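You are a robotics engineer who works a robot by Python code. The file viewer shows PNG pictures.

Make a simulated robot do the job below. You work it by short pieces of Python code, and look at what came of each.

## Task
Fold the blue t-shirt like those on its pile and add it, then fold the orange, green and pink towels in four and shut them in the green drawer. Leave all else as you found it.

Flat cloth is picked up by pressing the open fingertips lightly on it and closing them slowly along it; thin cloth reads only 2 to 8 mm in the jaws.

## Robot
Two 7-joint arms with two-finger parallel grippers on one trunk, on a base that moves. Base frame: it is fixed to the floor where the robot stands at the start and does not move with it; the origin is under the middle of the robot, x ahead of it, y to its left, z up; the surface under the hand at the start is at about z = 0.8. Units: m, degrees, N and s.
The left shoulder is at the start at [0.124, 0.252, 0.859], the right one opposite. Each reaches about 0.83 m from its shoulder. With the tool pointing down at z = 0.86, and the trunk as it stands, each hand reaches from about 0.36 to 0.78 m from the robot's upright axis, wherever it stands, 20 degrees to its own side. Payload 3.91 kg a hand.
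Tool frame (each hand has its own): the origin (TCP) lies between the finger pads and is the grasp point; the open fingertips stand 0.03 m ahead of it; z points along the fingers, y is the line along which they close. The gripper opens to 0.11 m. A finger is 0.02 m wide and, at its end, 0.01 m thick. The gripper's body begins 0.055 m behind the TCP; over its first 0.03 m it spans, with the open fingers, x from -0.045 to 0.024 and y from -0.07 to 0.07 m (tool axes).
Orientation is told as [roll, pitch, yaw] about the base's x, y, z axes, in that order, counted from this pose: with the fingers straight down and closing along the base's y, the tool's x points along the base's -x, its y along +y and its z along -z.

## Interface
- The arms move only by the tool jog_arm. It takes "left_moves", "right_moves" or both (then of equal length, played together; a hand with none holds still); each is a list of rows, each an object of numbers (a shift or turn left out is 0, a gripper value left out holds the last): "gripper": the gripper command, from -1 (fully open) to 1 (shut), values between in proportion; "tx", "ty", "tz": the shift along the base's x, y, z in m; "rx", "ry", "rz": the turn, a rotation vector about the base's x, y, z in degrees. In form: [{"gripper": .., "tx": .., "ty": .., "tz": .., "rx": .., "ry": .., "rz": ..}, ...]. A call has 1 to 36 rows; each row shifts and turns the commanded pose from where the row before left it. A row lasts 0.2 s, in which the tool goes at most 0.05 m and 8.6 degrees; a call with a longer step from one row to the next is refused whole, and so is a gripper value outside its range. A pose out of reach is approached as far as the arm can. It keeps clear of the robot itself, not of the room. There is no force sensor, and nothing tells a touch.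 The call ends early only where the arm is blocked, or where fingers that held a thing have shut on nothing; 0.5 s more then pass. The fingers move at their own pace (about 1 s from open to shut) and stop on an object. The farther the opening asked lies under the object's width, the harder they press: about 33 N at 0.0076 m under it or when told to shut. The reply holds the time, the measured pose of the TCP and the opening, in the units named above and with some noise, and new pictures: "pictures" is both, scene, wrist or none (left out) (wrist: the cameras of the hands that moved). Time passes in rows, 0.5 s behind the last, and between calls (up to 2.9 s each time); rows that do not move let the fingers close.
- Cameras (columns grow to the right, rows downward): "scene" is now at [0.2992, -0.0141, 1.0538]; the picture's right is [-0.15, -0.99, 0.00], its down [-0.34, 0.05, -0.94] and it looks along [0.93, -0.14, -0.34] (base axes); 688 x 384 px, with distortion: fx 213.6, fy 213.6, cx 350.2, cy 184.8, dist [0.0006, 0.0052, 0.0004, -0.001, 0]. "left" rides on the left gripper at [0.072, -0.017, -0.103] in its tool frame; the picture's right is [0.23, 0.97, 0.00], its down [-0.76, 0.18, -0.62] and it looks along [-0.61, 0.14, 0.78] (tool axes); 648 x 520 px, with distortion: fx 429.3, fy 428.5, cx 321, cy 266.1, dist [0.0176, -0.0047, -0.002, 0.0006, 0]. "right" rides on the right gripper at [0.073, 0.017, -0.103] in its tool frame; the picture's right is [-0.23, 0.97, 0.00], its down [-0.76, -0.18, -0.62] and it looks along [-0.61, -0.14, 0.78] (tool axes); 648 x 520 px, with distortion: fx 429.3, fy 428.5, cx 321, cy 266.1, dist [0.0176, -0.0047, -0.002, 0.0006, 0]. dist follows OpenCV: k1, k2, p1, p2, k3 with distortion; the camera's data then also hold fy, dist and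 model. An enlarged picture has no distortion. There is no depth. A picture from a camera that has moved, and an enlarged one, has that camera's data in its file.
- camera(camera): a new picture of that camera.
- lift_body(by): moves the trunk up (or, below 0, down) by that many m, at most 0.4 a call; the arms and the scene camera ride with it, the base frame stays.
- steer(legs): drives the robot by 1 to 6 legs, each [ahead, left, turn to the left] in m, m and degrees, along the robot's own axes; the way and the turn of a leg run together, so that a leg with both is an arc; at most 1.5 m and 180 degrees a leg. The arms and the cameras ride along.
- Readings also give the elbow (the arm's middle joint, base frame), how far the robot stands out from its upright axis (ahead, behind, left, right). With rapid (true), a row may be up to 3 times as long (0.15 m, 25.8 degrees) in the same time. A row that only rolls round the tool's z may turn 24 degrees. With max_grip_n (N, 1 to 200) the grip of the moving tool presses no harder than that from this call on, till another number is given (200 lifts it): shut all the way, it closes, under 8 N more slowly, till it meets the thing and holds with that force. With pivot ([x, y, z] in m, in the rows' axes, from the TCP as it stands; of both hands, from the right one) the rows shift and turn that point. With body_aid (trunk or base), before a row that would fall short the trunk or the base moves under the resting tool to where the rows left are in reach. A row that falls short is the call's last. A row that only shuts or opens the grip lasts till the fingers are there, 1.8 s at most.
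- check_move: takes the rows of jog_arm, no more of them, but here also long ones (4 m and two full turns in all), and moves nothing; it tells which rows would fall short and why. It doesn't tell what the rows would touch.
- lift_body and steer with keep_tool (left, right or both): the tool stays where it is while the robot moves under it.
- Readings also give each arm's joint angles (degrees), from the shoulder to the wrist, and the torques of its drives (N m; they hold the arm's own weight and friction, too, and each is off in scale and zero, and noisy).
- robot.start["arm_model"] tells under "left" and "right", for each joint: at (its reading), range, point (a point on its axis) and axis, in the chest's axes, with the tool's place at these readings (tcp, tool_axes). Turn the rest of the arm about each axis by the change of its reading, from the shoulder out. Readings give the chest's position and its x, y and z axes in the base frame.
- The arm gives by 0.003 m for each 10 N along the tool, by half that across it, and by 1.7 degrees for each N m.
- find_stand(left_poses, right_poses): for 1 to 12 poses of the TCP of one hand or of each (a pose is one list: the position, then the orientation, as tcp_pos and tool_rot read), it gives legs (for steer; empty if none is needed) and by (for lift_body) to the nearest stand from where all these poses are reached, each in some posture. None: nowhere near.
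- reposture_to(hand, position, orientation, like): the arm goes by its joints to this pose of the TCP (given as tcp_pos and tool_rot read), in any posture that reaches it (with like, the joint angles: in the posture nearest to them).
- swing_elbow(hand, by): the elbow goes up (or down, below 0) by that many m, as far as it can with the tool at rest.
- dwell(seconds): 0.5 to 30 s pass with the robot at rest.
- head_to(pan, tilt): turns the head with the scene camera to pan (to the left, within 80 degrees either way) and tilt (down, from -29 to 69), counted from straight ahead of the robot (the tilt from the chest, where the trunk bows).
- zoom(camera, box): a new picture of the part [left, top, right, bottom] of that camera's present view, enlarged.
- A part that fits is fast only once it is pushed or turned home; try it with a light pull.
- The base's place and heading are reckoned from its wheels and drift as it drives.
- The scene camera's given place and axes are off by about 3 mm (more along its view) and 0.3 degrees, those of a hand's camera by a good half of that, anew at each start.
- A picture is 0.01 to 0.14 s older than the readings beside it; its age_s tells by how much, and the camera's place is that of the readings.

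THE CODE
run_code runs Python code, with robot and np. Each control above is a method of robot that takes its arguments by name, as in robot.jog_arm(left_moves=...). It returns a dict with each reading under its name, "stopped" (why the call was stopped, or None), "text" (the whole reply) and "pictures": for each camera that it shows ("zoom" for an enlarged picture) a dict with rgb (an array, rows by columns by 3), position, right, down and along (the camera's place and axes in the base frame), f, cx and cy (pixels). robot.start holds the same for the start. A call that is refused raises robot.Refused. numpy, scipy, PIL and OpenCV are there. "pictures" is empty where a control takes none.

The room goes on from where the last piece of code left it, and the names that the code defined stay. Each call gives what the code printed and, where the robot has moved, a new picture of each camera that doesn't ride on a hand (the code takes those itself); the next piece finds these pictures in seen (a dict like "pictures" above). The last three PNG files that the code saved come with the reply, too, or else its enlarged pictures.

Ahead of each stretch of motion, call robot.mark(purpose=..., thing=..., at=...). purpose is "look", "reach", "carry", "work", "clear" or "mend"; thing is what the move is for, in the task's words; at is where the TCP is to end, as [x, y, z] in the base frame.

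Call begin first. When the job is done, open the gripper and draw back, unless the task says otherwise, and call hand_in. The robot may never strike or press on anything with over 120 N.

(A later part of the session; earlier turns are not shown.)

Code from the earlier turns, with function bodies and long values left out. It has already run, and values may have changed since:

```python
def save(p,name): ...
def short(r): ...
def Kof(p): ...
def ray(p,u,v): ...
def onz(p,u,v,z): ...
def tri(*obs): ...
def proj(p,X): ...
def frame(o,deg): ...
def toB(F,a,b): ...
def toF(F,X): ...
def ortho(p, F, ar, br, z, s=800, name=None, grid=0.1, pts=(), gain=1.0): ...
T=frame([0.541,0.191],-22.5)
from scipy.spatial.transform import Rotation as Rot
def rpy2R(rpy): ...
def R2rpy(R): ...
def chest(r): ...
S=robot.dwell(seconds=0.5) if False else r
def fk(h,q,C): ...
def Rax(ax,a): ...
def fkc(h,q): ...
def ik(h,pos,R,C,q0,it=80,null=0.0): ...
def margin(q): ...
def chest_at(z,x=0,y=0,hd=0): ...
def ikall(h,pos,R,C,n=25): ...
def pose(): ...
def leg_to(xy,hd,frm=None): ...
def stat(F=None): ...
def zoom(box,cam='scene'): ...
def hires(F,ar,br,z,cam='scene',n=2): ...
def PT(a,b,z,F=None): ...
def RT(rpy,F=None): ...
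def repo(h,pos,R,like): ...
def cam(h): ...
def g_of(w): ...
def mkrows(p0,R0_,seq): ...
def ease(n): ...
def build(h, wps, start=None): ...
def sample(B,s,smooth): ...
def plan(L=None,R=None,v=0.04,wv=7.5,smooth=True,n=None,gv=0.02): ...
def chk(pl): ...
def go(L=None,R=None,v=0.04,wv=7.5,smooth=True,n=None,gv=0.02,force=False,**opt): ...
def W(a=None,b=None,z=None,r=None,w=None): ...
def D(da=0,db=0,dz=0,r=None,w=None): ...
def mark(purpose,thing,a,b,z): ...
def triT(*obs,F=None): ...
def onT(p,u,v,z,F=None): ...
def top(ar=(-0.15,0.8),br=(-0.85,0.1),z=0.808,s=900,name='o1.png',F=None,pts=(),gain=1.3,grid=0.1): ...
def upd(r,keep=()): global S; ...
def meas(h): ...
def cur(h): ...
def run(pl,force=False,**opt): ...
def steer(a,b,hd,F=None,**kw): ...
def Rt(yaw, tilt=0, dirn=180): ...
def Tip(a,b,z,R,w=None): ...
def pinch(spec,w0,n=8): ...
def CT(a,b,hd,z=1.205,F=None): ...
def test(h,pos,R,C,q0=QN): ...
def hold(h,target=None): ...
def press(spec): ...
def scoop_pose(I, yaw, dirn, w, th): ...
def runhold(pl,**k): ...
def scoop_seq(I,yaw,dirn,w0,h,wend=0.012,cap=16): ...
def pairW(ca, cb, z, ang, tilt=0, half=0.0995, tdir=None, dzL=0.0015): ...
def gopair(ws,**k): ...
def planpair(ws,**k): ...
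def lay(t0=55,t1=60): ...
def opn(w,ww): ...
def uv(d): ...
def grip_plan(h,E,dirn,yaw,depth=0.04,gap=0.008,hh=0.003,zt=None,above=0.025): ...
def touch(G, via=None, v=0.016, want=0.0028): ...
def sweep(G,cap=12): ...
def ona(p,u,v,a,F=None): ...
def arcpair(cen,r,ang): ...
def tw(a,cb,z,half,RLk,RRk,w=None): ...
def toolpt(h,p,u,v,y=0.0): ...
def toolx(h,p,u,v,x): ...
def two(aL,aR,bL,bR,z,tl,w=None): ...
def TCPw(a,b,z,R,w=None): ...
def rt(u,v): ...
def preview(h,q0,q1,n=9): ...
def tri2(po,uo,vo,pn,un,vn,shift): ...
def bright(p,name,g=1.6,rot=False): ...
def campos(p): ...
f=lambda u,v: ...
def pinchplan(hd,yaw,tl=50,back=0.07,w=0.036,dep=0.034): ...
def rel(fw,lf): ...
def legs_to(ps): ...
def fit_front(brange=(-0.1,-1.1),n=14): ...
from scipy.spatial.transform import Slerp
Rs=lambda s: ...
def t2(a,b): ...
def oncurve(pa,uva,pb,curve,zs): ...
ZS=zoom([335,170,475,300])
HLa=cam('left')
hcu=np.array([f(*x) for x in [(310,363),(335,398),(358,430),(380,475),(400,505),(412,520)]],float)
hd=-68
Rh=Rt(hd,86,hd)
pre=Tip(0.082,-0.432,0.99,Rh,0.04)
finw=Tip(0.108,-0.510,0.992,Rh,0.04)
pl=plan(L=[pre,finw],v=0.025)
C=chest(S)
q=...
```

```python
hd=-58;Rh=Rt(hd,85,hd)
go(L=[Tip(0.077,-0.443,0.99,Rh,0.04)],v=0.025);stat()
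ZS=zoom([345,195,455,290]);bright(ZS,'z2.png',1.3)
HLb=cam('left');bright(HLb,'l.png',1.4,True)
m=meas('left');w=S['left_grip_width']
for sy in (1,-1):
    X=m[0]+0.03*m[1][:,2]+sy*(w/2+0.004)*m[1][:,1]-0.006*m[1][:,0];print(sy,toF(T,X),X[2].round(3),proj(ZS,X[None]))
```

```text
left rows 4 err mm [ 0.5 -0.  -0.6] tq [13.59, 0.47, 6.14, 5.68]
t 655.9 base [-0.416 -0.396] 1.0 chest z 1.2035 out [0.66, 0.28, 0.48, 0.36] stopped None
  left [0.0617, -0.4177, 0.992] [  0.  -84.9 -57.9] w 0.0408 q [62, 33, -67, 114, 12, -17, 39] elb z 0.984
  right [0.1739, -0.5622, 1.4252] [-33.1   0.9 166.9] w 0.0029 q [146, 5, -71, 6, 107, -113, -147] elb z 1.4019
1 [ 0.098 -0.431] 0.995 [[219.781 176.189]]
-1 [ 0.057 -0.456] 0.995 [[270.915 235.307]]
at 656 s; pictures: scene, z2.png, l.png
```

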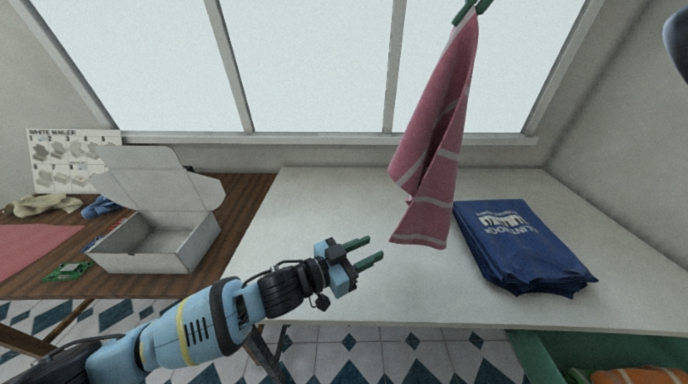

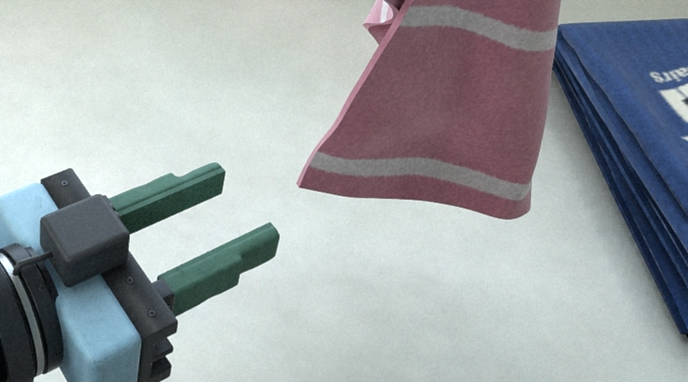

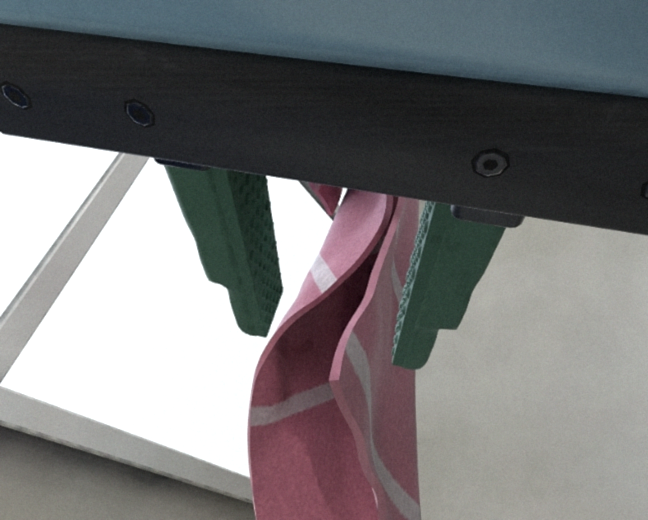

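```python
c1,e1=triT((ZS,299,186+5),(HLb,*f(335,379)));print(c1,e1)
gp=np.array(c1[:2])+uv(-74)*0.034
go(L=[Tip(gp[0],gp[1],c1[2]+0.012,Rh)],v=0.02);stat()
ZS=zoom([345,195,455,290]);bright(ZS,'z2.png',1.3)
HLb=cam('left');bright(HLb,'l.png',1.4,True)
```

```text
[0.0966, -0.4789, 0.9841] [0.001, 0.001]
left rows 5 err mm [-0.3 -1.   1.3] tq [15.79, -2.7, 5.7, 5.22]
t 657.6 base [-0.416 -0.396] 1.0 chest z 1.2035 out [0.66, 0.28, 0.41, 0.36] stopped None
  left [0.0899, -0.4873, 1.0] [  2.3 -84.9 -60.2] w 0.0408 q [66, 20, -69, 103, 12, -20, 38] elb z 0.9799
  right [0.1737, -0.5623, 1.4253] [-33.1   0.9 167. ] w 0.0029 q [146, 5, -71, 6, 107, -113, -147] elb z 1.4019
at 658 s; pictures: scene, z2.png, l.png
```

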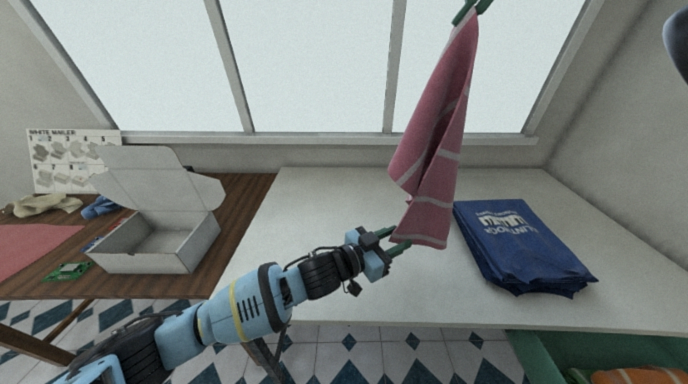

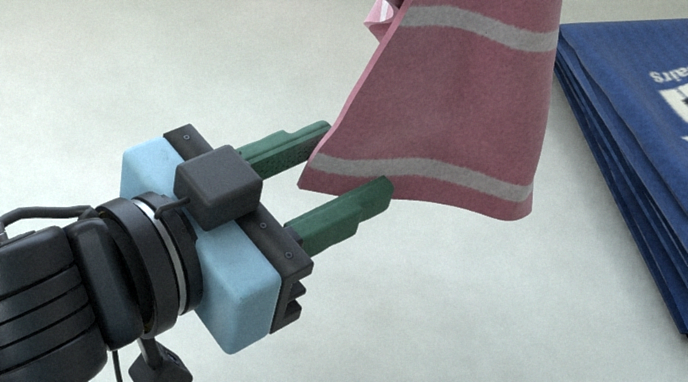

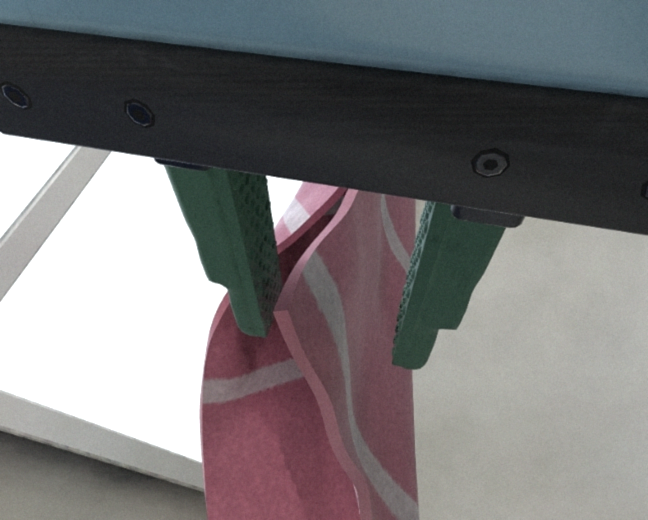

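```python
go(L=[D(0,0,0,w=0.0)],n=3);stat()
bright(cam('left'),'l.png',1.4,True)
RLa=meas('left')[1];slp=Slerp([0,1],Rot.from_matrix([RLa,Rt(-90,20,0)]));RLs=lambda s:slp(s).as_matrix()
ws=[(Tip(0.09,-0.425,1.02,RLs(0.15)),Tip(0.155,-0.56,1.385,Rt(150,33,58))),
    (Tip(0.075,-0.30,1.08,RLs(0.45)),Tip(0.12,-0.585,1.33,Rt(122,28,28))),
    (Tip(0.063,-0.21,1.15,RLs(0.78)),Tip(0.08,-0.595,1.25,Rt(100,22,14))),
    (Tip(0.06,-0.172,1.19,Rt(-90,20,0)),Tip(0.06,-0.595,1.187,Rt(90,20,10)))]
pl=planpair(ws,v=0.03,wv=7);print(len(pl['left'][1]),chk(pl))
print(np.round([np.linalg.norm((a[0]+0.02*a[1][:,2])-(b[0]+0.02*b[1][:,2])) for a,b in zip(pl['left'][1],pl['right'][1])],3))
print(ws[-1][0]['p'],ws[-1][1]['p'])
```

```text
left rows 3 err mm [ 0.1  1.2 -1. ] tq [15.19, -2.8, 5.9, 5.44]
t 663.7 base [-0.416 -0.396] 1.0 chest z 1.2035 out [0.66, 0.28, 0.41, 0.36] stopped None
  left [0.09, -0.4861, 0.999] [  2.3 -84.9 -60.2] w 0.0029 q [66, 20, -69, 103, 12, -19, 38] elb z 0.98
  right [0.1736, -0.5622, 1.4253] [-33.1   0.9 166.9] w 0.0029 q [146, 5, -71, 6, 107, -113, -147] elb z 1.4019
16 every row is in reach
[0.42  0.415 0.408 0.403 0.398 0.394 0.39  0.39  0.39  0.391 0.393 0.398 0.404 0.413 0.421 0.424]
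(np.float64(0.049739395700229956), np.float64(-0.172), np.float64(1.2181907786235773)) (np.float64(0.04989527733499607), np.float64(-0.5967817352384165), np.float64(1.2151907786235774))
at 664 s; pictures: scene, l.png
```

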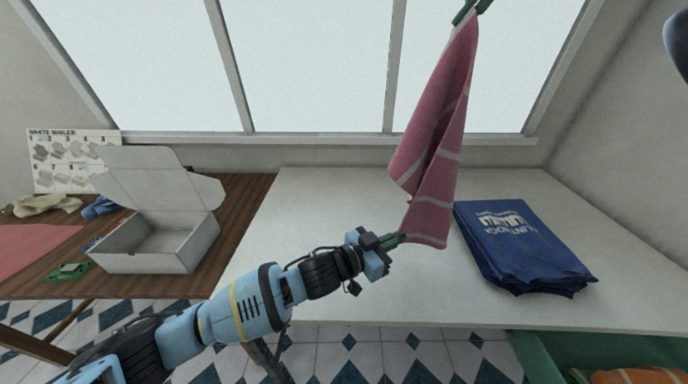

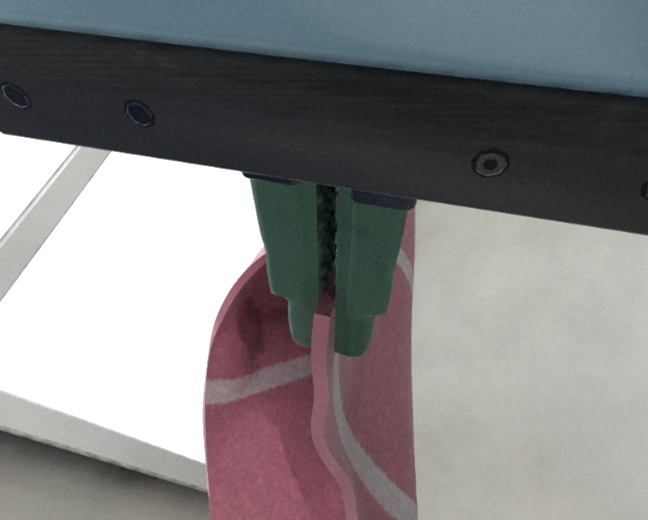

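```python
mark('work','pink towel',0.05,-0.597,1.215)
pl=planpair(ws,v=0.026,wv=6);run(pl);stat()
bright(cam('left'),'l.png',1.3);bright(cam('right'),'r.png',1.3)
```

```text
left rows 18 err mm [-0.6 -0.3  0.6] tq [14.86, -4.06, 6.08, -2.71]
right rows 18 err mm [-0.4 -0.3  0. ] tq [18.01, -1.8, 9.12, -2.73]
t 667.9 base [-0.416 -0.396] 1.0 chest z 1.2031 out [0.5, 0.28, 0.54, 0.55] stopped None
  left [0.0491, -0.1723, 1.2188] [ 20.    0.  -89.9] w 0.0029 q [144, 47, -96, 111, 101, -90, -27] elb z 1.3339
  right [0.0495, -0.5971, 1.2152] [-19.9  -3.4  91.1] w 0.0029 q [131, 49, -80, 113, 97, -97, -24] elb z 1.2888
at 668 s; pictures: scene, l.png, r.png
```

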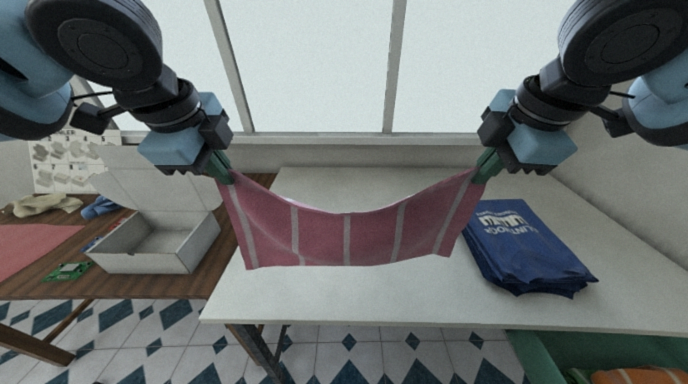

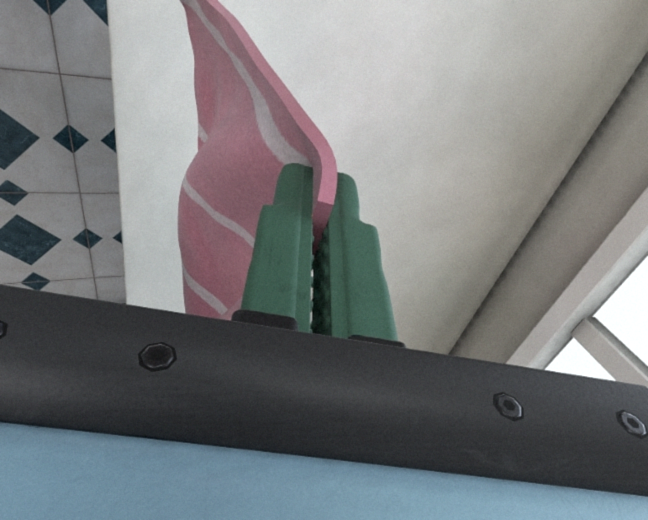

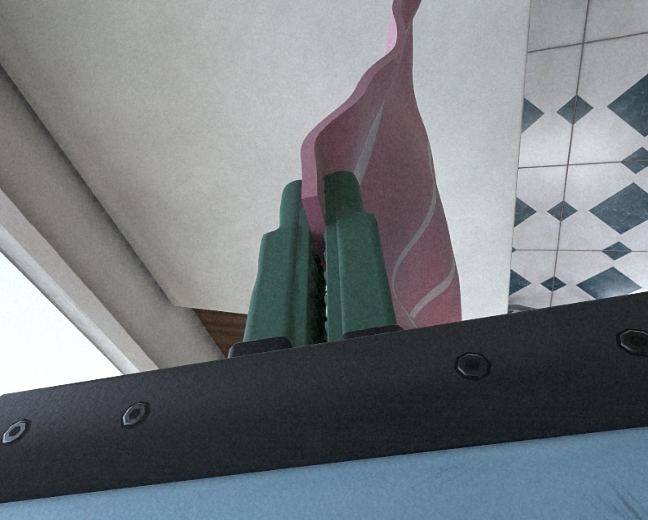

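```python
cb=-0.385;hf=0.224
def pr_(a,z,tl,h=None,w=None): 
    h=h or hf
    return two(a,a,cb+h,cb-h,z,tl,w)
ws=[pr_(0.015,1.115,20,0.221),pr_(-0.012,1.02,20),pr_(0.09,0.94,20),pr_(0.225,0.925,20)]
pl=planpair(ws,v=0.026,wv=6);print(len(pl['left'][1]),chk(pl))
mark('work','pink towel',0.215,-0.609,0.953)
run(pl);stat()
top((-0.05,0.35),(-0.72,-0.05),0.806,1500,'o.png',grid=0.05,gain=1.1)
bright(cam('left'),'l.png',1.3);bright(cam('right'),'r.png',1.3)
```

```text
19 every row is in reach
left rows 19 err mm [ 0.4 -0.2 -0.8] tq [20.79, -0.06, 6.39, -0.86]
right rows 19 err mm [-0.2  0.4  1. ] tq [24.95, -0.14, 9.85, 0.13]
t 676.1 base [-0.416 -0.396] 1.0 chest z 1.2029 out [0.66, 0.28, 0.49, 0.5] stopped None
  left [0.2151, -0.1612, 0.9524] [ 20.2  -0.2 -89.7] w 0.0029 q [114, 34, -109, 81, 81, -61, -39] elb z 1.2092
  right [0.2145, -0.6086, 0.9512] [-19.8   0.1  90. ] w 0.0029 q [107, 36, -96, 83, 72, -69, -38] elb z 1.175
at 677 s; pictures: scene, o.png, l.png, r.png
```

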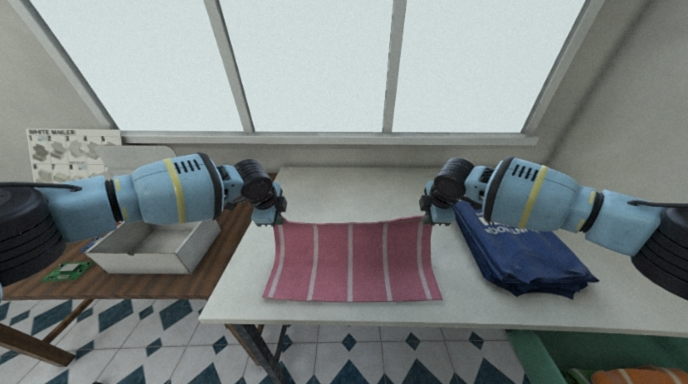

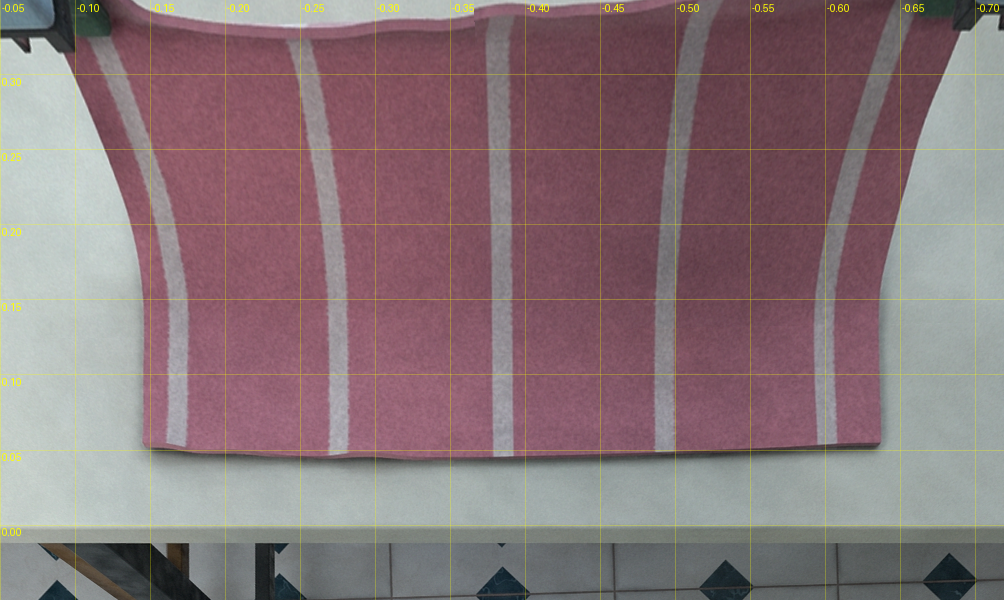

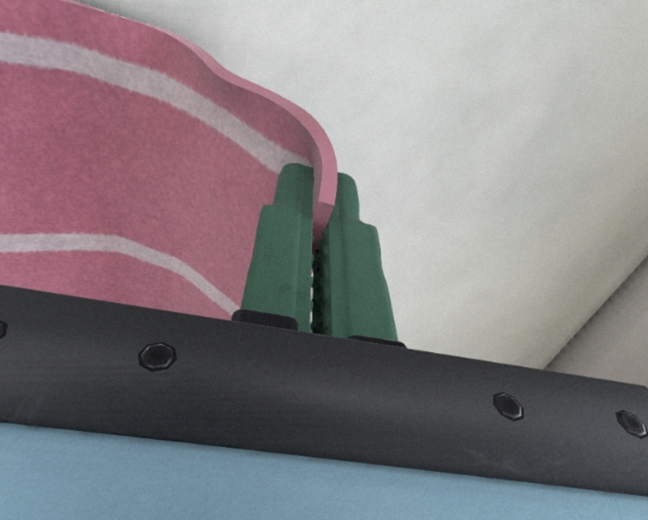

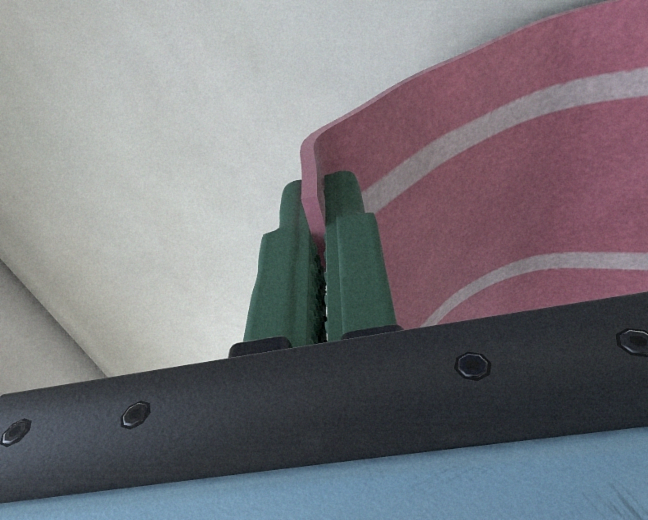

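```python
ws=[pr_(0.170,0.915,25),pr_(0.120,0.873,35),pr_(0.097,0.839,42)]
pl=planpair(ws,v=0.018,wv=6);print(len(pl['left'][1]),chk(pl))
mark('work','pink towel',0.07,-0.609,0.85)
run(pl);stat()
top((-0.05,0.35),(-0.72,-0.05),0.808,1500,'o.png',grid=0.05,gain=1.1)
HL_=cam('left');HR_=cam('right');bright(HL_,'l.png',1.3);bright(HR_,'r.png',1.3)
```

```text
11 every row is in reach
left rows 11 err mm [-0.8 -0.1  0.1] tq [15.1, -0.16, 5.78, 1.77]
right rows 11 err mm [-0.8  0.8 -0.3] tq [17.58, 1.04, 8.38, 3.21]
t 680.2 base [-0.416 -0.396] 1.0 chest z 1.2031 out [0.52, 0.28, 0.56, 0.56] stopped None
  left [0.0761, -0.1611, 0.8614] [ 41.8   0.3 -90.1] w 0.0029 q [101, 49, -117, 119, 20, -62, 8] elb z 1.147
  right [0.0761, -0.6082, 0.858] [-42.1  -0.4  89.7] w 0.0029 q [90, 51, -105, 120, 18, -67, 4] elb z 1.11
at 680 s; pictures: scene, o.png, l.png, r.png
```

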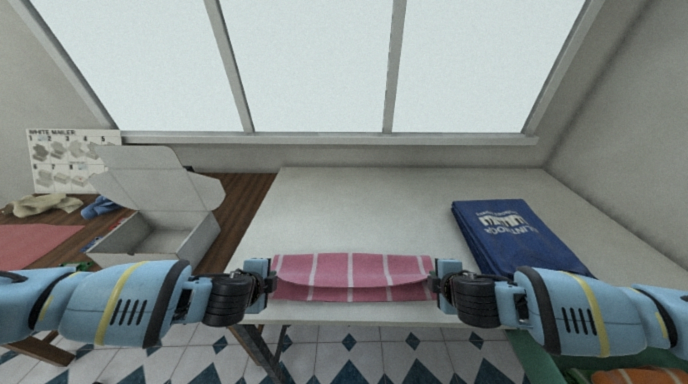

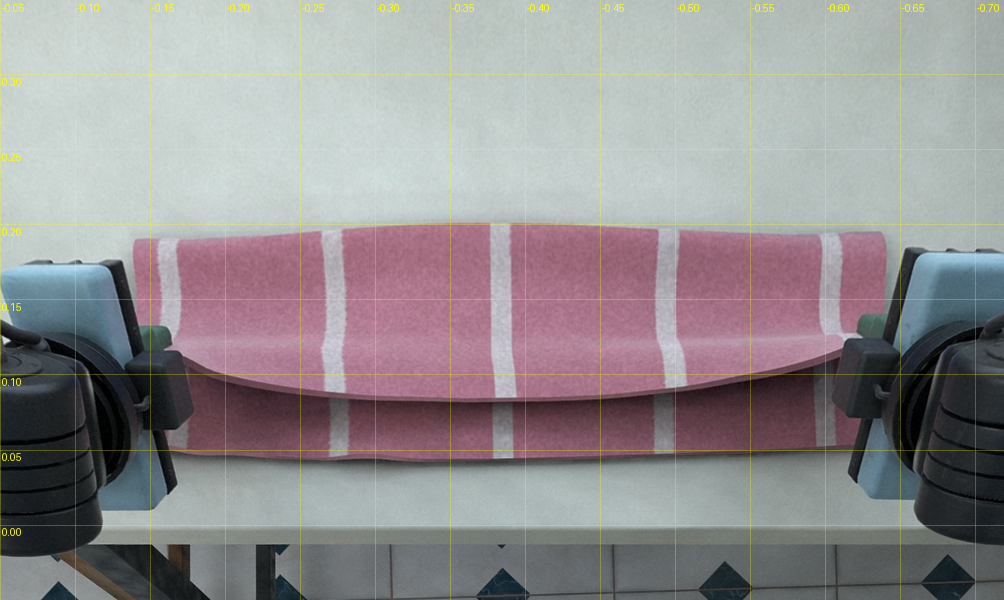

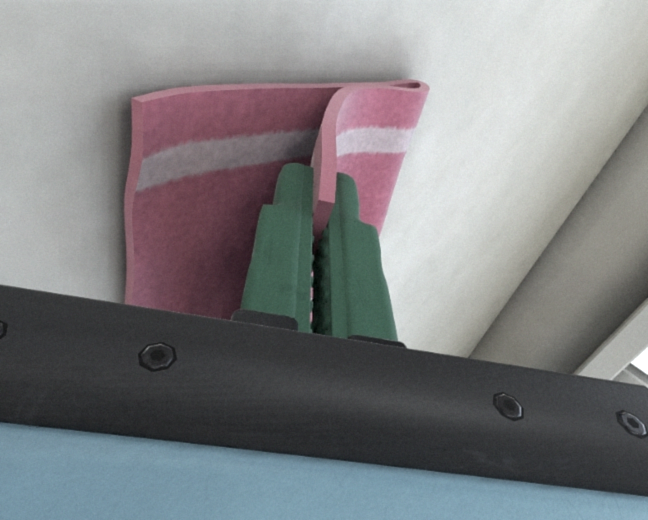

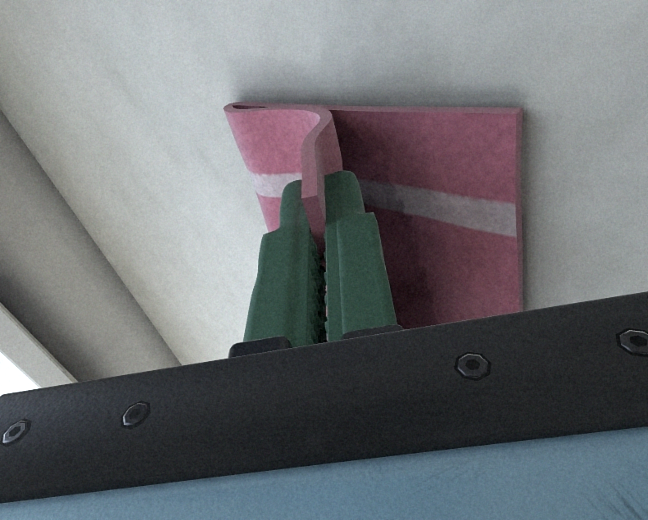

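```python
def intool(h,p,u,v):
    m=meas(h);o,d=ray(p,u,v);ot=m[1].T@(o-m[0]);dt=m[1].T@d;t=-ot[1]/dt[1];return (ot+t*dt).round(4)
print('L lower',onT(HL_,137,99,0.807),'fold',onT(HL_,428,88,0.808),'held',intool('left',HL_,325,203))
print('R lower',onT(HR_,520,109,0.802),'fold',onT(HR_,225,106,0.804),'held',intool('right',HR_,310,196))
```

```text
L lower [ 0.046 -0.137] fold [ 0.187 -0.137] held [0.004 0.    0.02 ]
R lower [ 0.043 -0.628] fold [ 0.186 -0.622] held [0.013 0.    0.007]
at 680 s; pictures: none, as the robot has not moved
```

```python
def pq(da,z,tl,w=None): return two(0.080+da,0.078+da,-0.156,-0.610,z,tl,w)
gopair([pq(0,0.826,45)],v=0.012)
mark('clear','pink towel',0.0,-0.61,0.95)
gopair([pq(0,0.827,45,0.022)],n=2)
gopair([pq(-0.048,0.831,45,0.024),pq(-0.06,0.88,36,0.03),pq(-0.04,0.95,22,0.04)],v=0.03)
stat()
top((-0.05,0.35),(-0.72,-0.05),0.808,1500,'o.png',grid=0.05,gain=1.1)
HL_=cam('left');HR_=cam('right');bright(HL_,'l.png',1.3);bright(HR_,'r.png',1.3)
```

```text
left rows 2 err mm [1.  0.2 0.6] tq [14.37, 1.51, 5.22, 1.62]
right rows 2 err mm [ 0.7 -0.2 -0.7] tq [16.37, 1.78, 7.99, 2.88]
left rows 2 err mm [-0.3  1.2 -0.5] tq [13.29, 0.06, 5.53, 2.88]
right rows 2 err mm [-0.2 -0.6 -0.4] tq [16.05, 1.83, 8.31, 4.43]
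left rows 8 err mm [ 0.1 -0.8  1. ] tq [13.52, -2.28, 6.26, 0.23]
right rows 8 err mm [0.  0.8 1.1] tq [16.66, -0.22, 9.06, 1.65]
t 684.1 base [-0.416 -0.396] 1.0 chest z 1.204 out [0.48, 0.28, 0.58, 0.58] stopped None
  left [0.0288, -0.1568, 0.9788] [ 21.6  -0.2 -89.8] w 0.0411 q [120, 55, -110, 128, 66, -71, -12] elb z 1.225
  right [0.0268, -0.6092, 0.9759] [-21.8   0.2  90.1] w 0.0412 q [106, 55, -95, 130, 62, -80, -11] elb z 1.1818
at 684 s; pictures: scene, o.png, l.png, r.png
```

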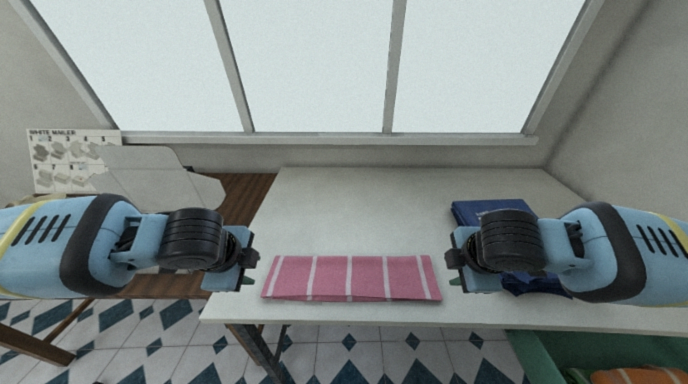

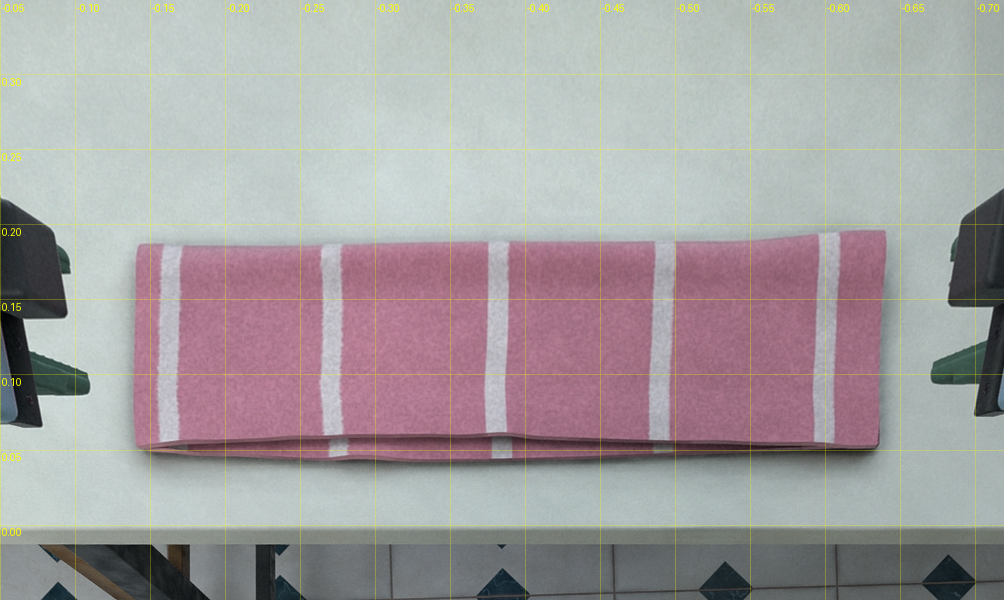

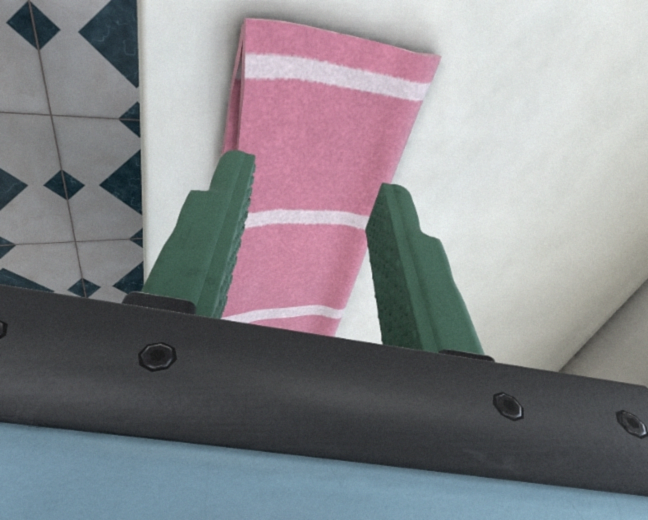

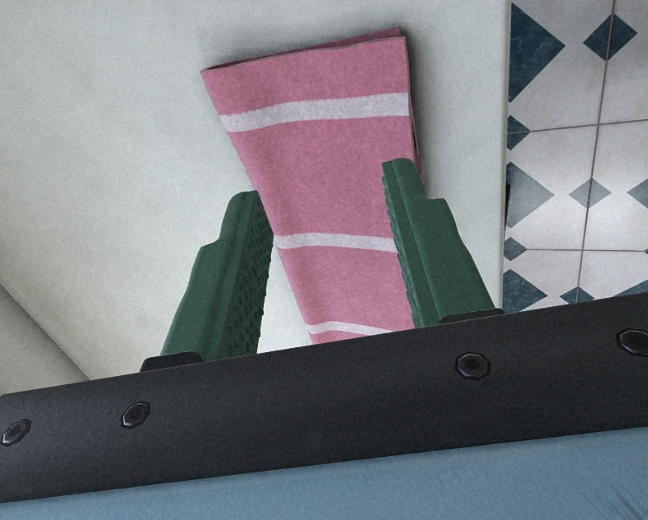

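```python
print('R end',onT(HR_,402,28,0.802),onT(HR_,201,70,0.806),'L end',onT(HL_,246,18,0.81),onT(HL_,441,56,0.81))
mark('reach','pink towel',0.111,-0.615,0.835)
r=steer(-0.33,-0.235,0);stat()
top((-0.05,0.35),(-0.72,-0.05),0.808,1500,'o.png',grid=0.05,gain=1.1)
HR_=cam('right');bright(HR_,'r.png',1.3)
```

```text
R end [ 0.042 -0.627] [ 0.184 -0.623] L end [ 0.044 -0.133] [ 0.178 -0.134]
t 686.3 base [-0.333 -0.231] 0.3 chest z 1.2042 out [0.48, 0.28, 0.58, 0.58] stopped None
  left [0.115, -0.0052, 0.9788] [ 21.6  -0.1 -90.8] w 0.0411 q [120, 55, -110, 128, 66, -71, -12] elb z 1.225
  right [0.1049, -0.4574, 0.9759] [-21.9   0.2  89.1] w 0.0412 q [106, 55, -95, 130, 62, -80, -11] elb z 1.1812
at 686 s; pictures: scene, o.png, r.png
```

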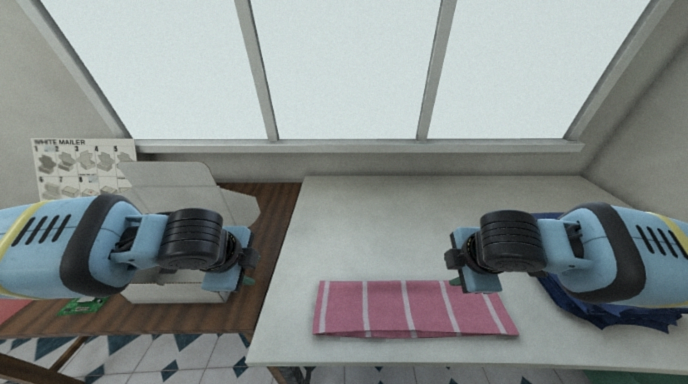

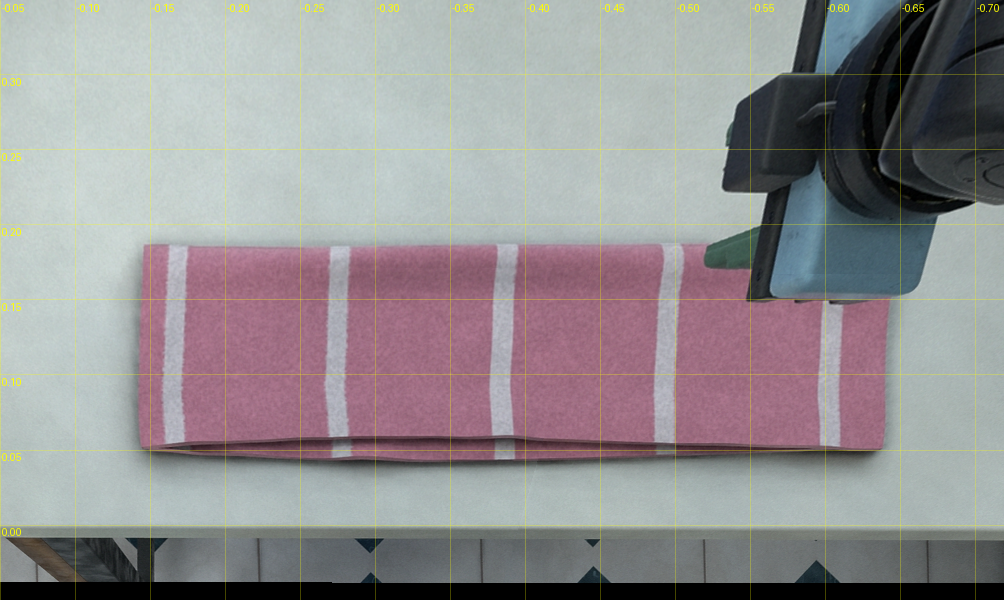

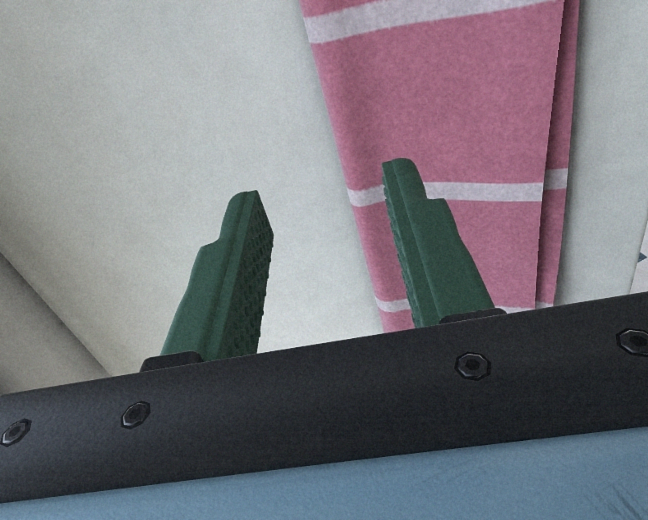

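```python
G={'right':grip_plan('right',(0.104,-0.629),90,0,depth=0.042,gap=0.009,hh=0.008,zt=0.7985)};g=G['right']
Rw=[Tip(0.108,-0.57,0.895,Rt(35,10,45),0.05),g['pre']]
Lw=[W(0.07,0.05,1.04,Rt(-70,14,0)),W(0.02,0.10,1.09,Rt(-50,8,0))]
aa=0.104
fold=[Tip(aa,-0.57,0.85,Rt(0,12,90)),Tip(aa,-0.49,0.935,Rt(0,6,90)),Tip(aa,-0.385,0.985,Rt(0,0,90)),Tip(aa,-0.275,0.95,Rt(0,14,-90)),Tip(aa,-0.21,0.875,Rt(0,22,-90)),Tip(aa,-0.18,0.83,Rt(0,28,-90)),Tip(aa,-0.12,0.835,Rt(0,24,-90))]
print(chk(plan(L=Lw+[Lw[-1]]*len(fold),R=Rw+fold,v=0.04)))
go(L=Lw,R=Rw,v=0.04,wv=8);stat()
HR_=cam('right');bright(HR_,'r.png',1.3)
```

```text
right hand would fall short: row 29, 30 (row 29: the arm would meet the robot's body; short by 0.039 m and 3.0 degrees; no clear posture reaches the last pose from here; it does with the base 0.071 m ahead and 0.071 to the left; it does with the tool turned by [27.0, -12.0, 0.0] degrees about the base axes; with body_aid the robot looks for a place from which the rows are in reach)
left rows 13 err mm [ 0.4  1.2 -0.8] tq [9.56, -5.11, 5.77, -1.56]
right rows 13 err mm [ 0.9  1.2 -0.6] tq [16.32, 2.39, 9.51, 1.9]
t 689.3 base [-0.333 -0.23 ] 0.3 chest z 1.2049 out [0.49, 0.28, 0.64, 0.62] stopped None
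  left [0.0204, 0.1012, 1.0892] [  6.1  -5.4 -50.3] w 0.0411 q [134, 79, -99, 135, 97, -92, 6] elb z 1.2319
  right [0.1049, -0.615, 0.8543] [ 7.5  0.3 -0.2] w 0.0491 q [91, 69, -94, 102, 85, -67, 34] elb z 1.1479
at 689 s; pictures: scene, r.png
```

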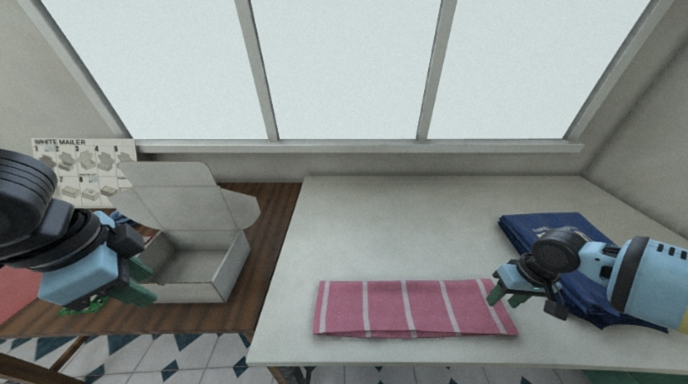

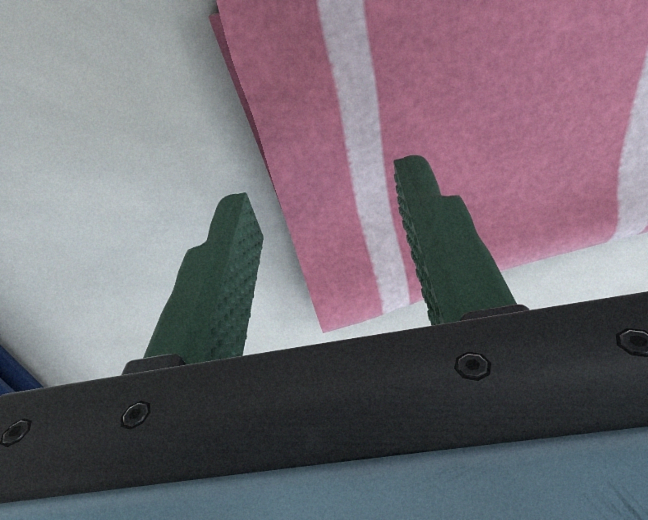

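```python
print([onT(HR_,u,v,0.803) for u,v in ((210,16),(262,165),(324,331))])
print(touch(G));sweep(G,cap=17);stat()
HR_=cam('right');bright(HR_,'r.png',1.3)
pz=zoom([440,260,560,350]);bright(pz,'z.png',1.2)
```

```text
[array([ 0.046, -0.63 ]), array([ 0.097, -0.63 ]), array([ 0.192, -0.628])]
right rows 2 err mm [0.4 0.2 2.1] tq [14.0, 2.15, 8.3, 1.11]
{'right': np.float64(0.0021)}
right rows 10 err mm [0.3 0.1 1. ] tq [13.37, 2.94, 8.4, 1.28]
t 692.4 base [-0.333 -0.23 ] 0.3 chest z 1.2049 out [0.49, 0.28, 0.64, 0.62] stopped None
  left [0.0204, 0.1012, 1.0892] [  6.2  -5.3 -50.4] w 0.0411 q [134, 79, -99, 135, 97, -92, 6] elb z 1.2319
  right [0.1043, -0.6019, 0.8313] [17.1 -0.6  0.2] w 0.0097 q [86, 69, -92, 98, 94, -59, 25] elb z 1.1359
at 692 s; pictures: scene, r.png, z.png
```

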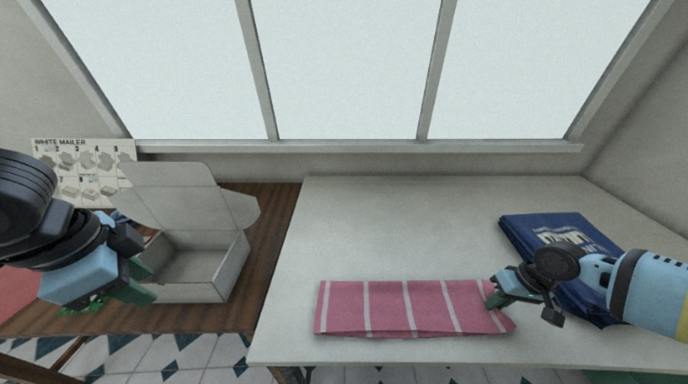

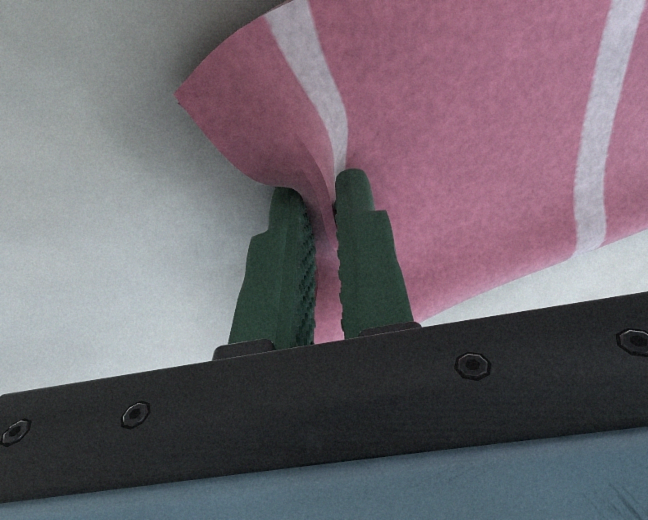

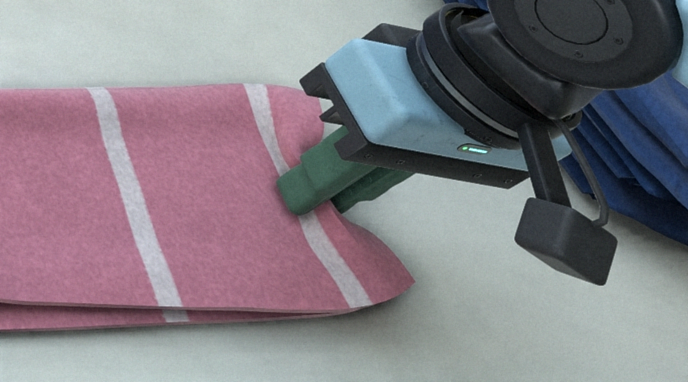

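```python
mark('work','pink towel',aa,-0.17,0.855)
go(R=[Tip(aa,-0.578,0.845,Rt(0,14,90)),Tip(aa,-0.52,0.925,Rt(0,7,90)),Tip(aa,-0.40,0.955,Rt(0,4,-90))],v=0.026)
x=toF(T,pose()[0]);r=steer(x[0],x[1]+0.125,pose()[1]-T['deg']);stat()
top((-0.05,0.35),(-0.62,0.0),0.808,1500,'o.png',grid=0.05,gain=1.1)
HR_=cam('right');bright(HR_,'r.png',1.3)
pz=zoom([330,200,520,350]);bright(pz,'z.png',1.2)
```

```text
right rows 12 err mm [-0.3 -0.   0.3] tq [20.46, -0.4, 10.12, 0.61]
t 697.5 base [-0.33  -0.107] 0.1 chest z 1.204 out [0.48, 0.28, 0.64, 0.5] stopped None
  left [0.0214, 0.2262, 1.089] [  6.1  -5.3 -50.5] w 0.0411 q [134, 79, -99, 135, 97, -93, 6] elb z 1.232
  right [0.1034, -0.2725, 0.985] [-4.  -0.3  0.1] w 0.0092 q [107, 39, -91, 113, 86, -92, 74] elb z 1.184
at 698 s; pictures: scene, o.png, r.png, z.png
```

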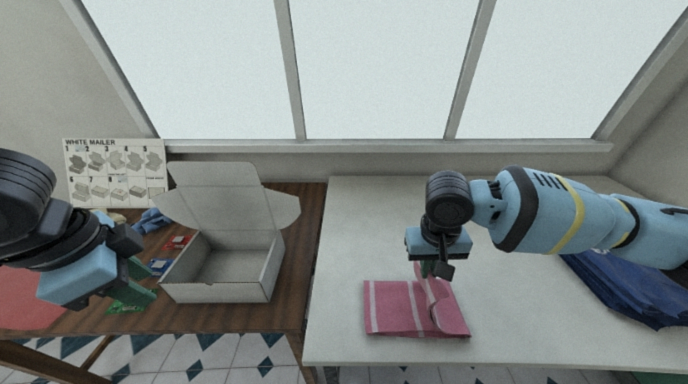

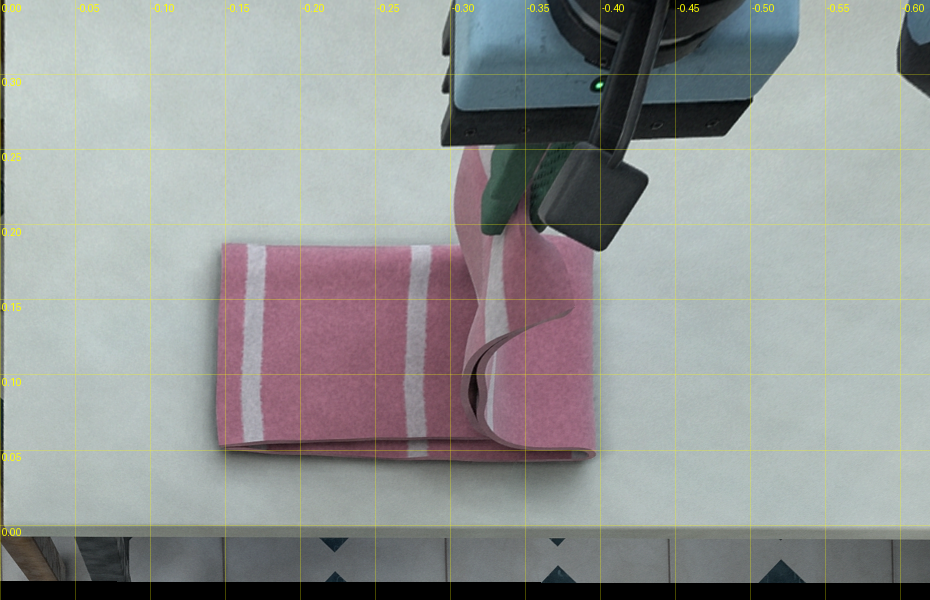

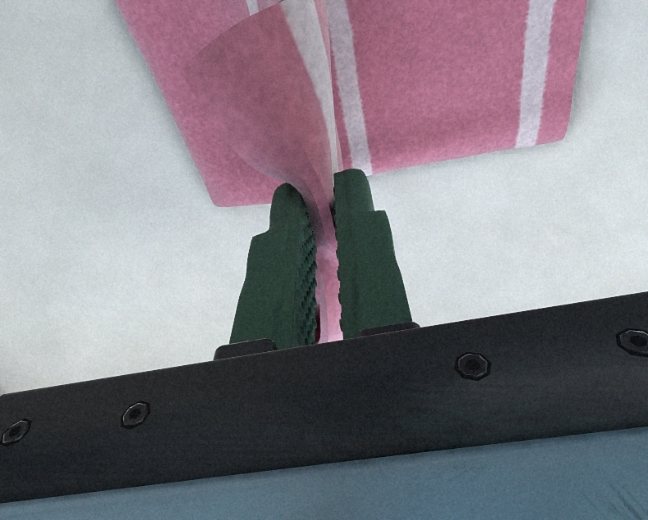

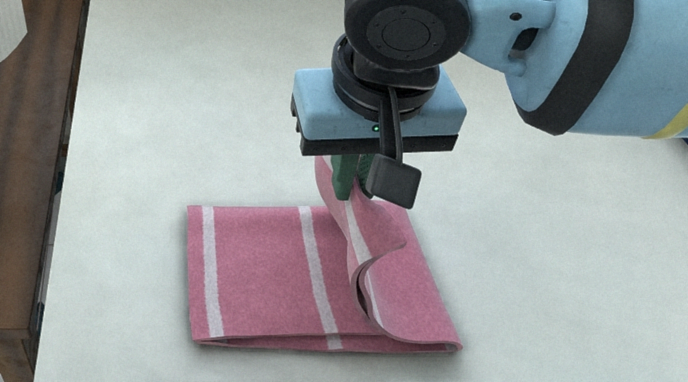

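```python
pl=plan(R=[Tip(aa,-0.242,0.915,Rt(0,13,-90)),Tip(aa,-0.208,0.864,Rt(0,23,-90)),Tip(aa,-0.192,0.833,Rt(0,32,-90))],v=0.018)
print(chk(pl));run(pl);stat()
top((-0.05,0.35),(-0.62,0.0),0.808,1500,'o.png',grid=0.05,gain=1.1)
HR_=cam('right');bright(HR_,'r.png',1.3)
```

```text
every row is in reach
right rows 10 err mm [0.3 0.3 0.1] tq [22.88, -0.86, 8.53, 1.4]
t 700.1 base [-0.33  -0.107] 0.1 chest z 1.2041 out [0.49, 0.28, 0.64, 0.32] stopped None
  left [0.0214, 0.226, 1.0892] [  6.2  -5.3 -50.5] w 0.0411 q [134, 79, -99, 135, 97, -93, 6] elb z 1.232
  right [0.1043, -0.1758, 0.8585] [-32.1   0.1  -0.2] w 0.0085 q [100, 4, -109, 84, 78, -102, 84] elb z 1.1291
at 700 s; pictures: scene, o.png, r.png
```

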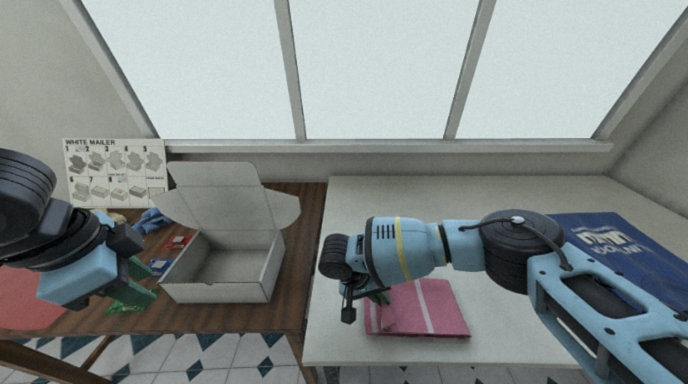

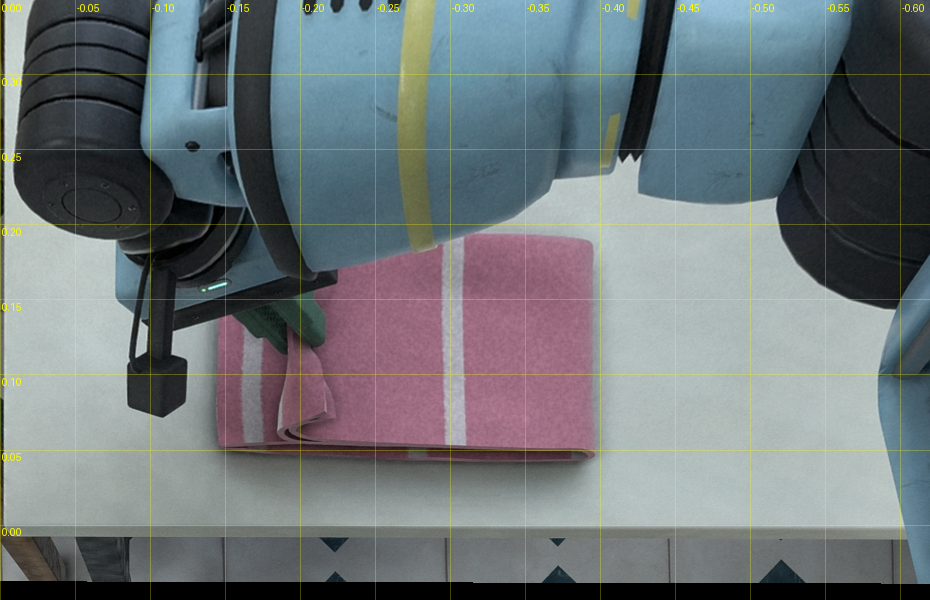

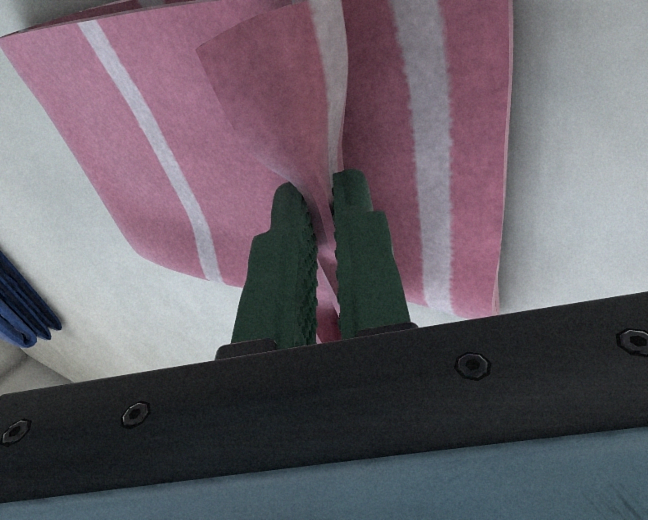

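```python
pl=plan(R=[Tip(aa,-0.180,0.832,Rt(0,28,-90),0.04),Tip(aa-0.003,-0.15,0.829,Rt(0,18,-90),0.046),Tip(aa-0.005,-0.115,0.829,Rt(0,12,-90),0.05),Tip(aa,-0.112,0.865,Rt(0,10,-90),0.065)],v=0.018,gv=0.014)
print(chk(pl));run(pl);stat()
top((-0.05,0.35),(-0.62,0.0),0.812,1500,'o.png',grid=0.05,gain=1.1)
HR_=cam('right');bright(HR_,'r.png',1.3)
```

```text
every row is in reach
right rows 10 err mm [-0.7 -0.3  0.2] tq [23.02, -0.96, 9.55, 1.31]
t 702.6 base [-0.33  -0.107] 0.1 chest z 1.2035 out [0.48, 0.28, 0.64, 0.33] stopped None
  left [0.0213, 0.226, 1.0891] [  6.2  -5.3 -50.5] w 0.0411 q [134, 79, -99, 135, 97, -93, 6] elb z 1.2308
  right [0.1033, -0.1071, 0.8947] [-10.1  -0.2   0.2] w 0.0655 q [100, 7, -98, 90, 79, -91, 84] elb z 1.136
at 703 s; pictures: scene, o.png, r.png
```

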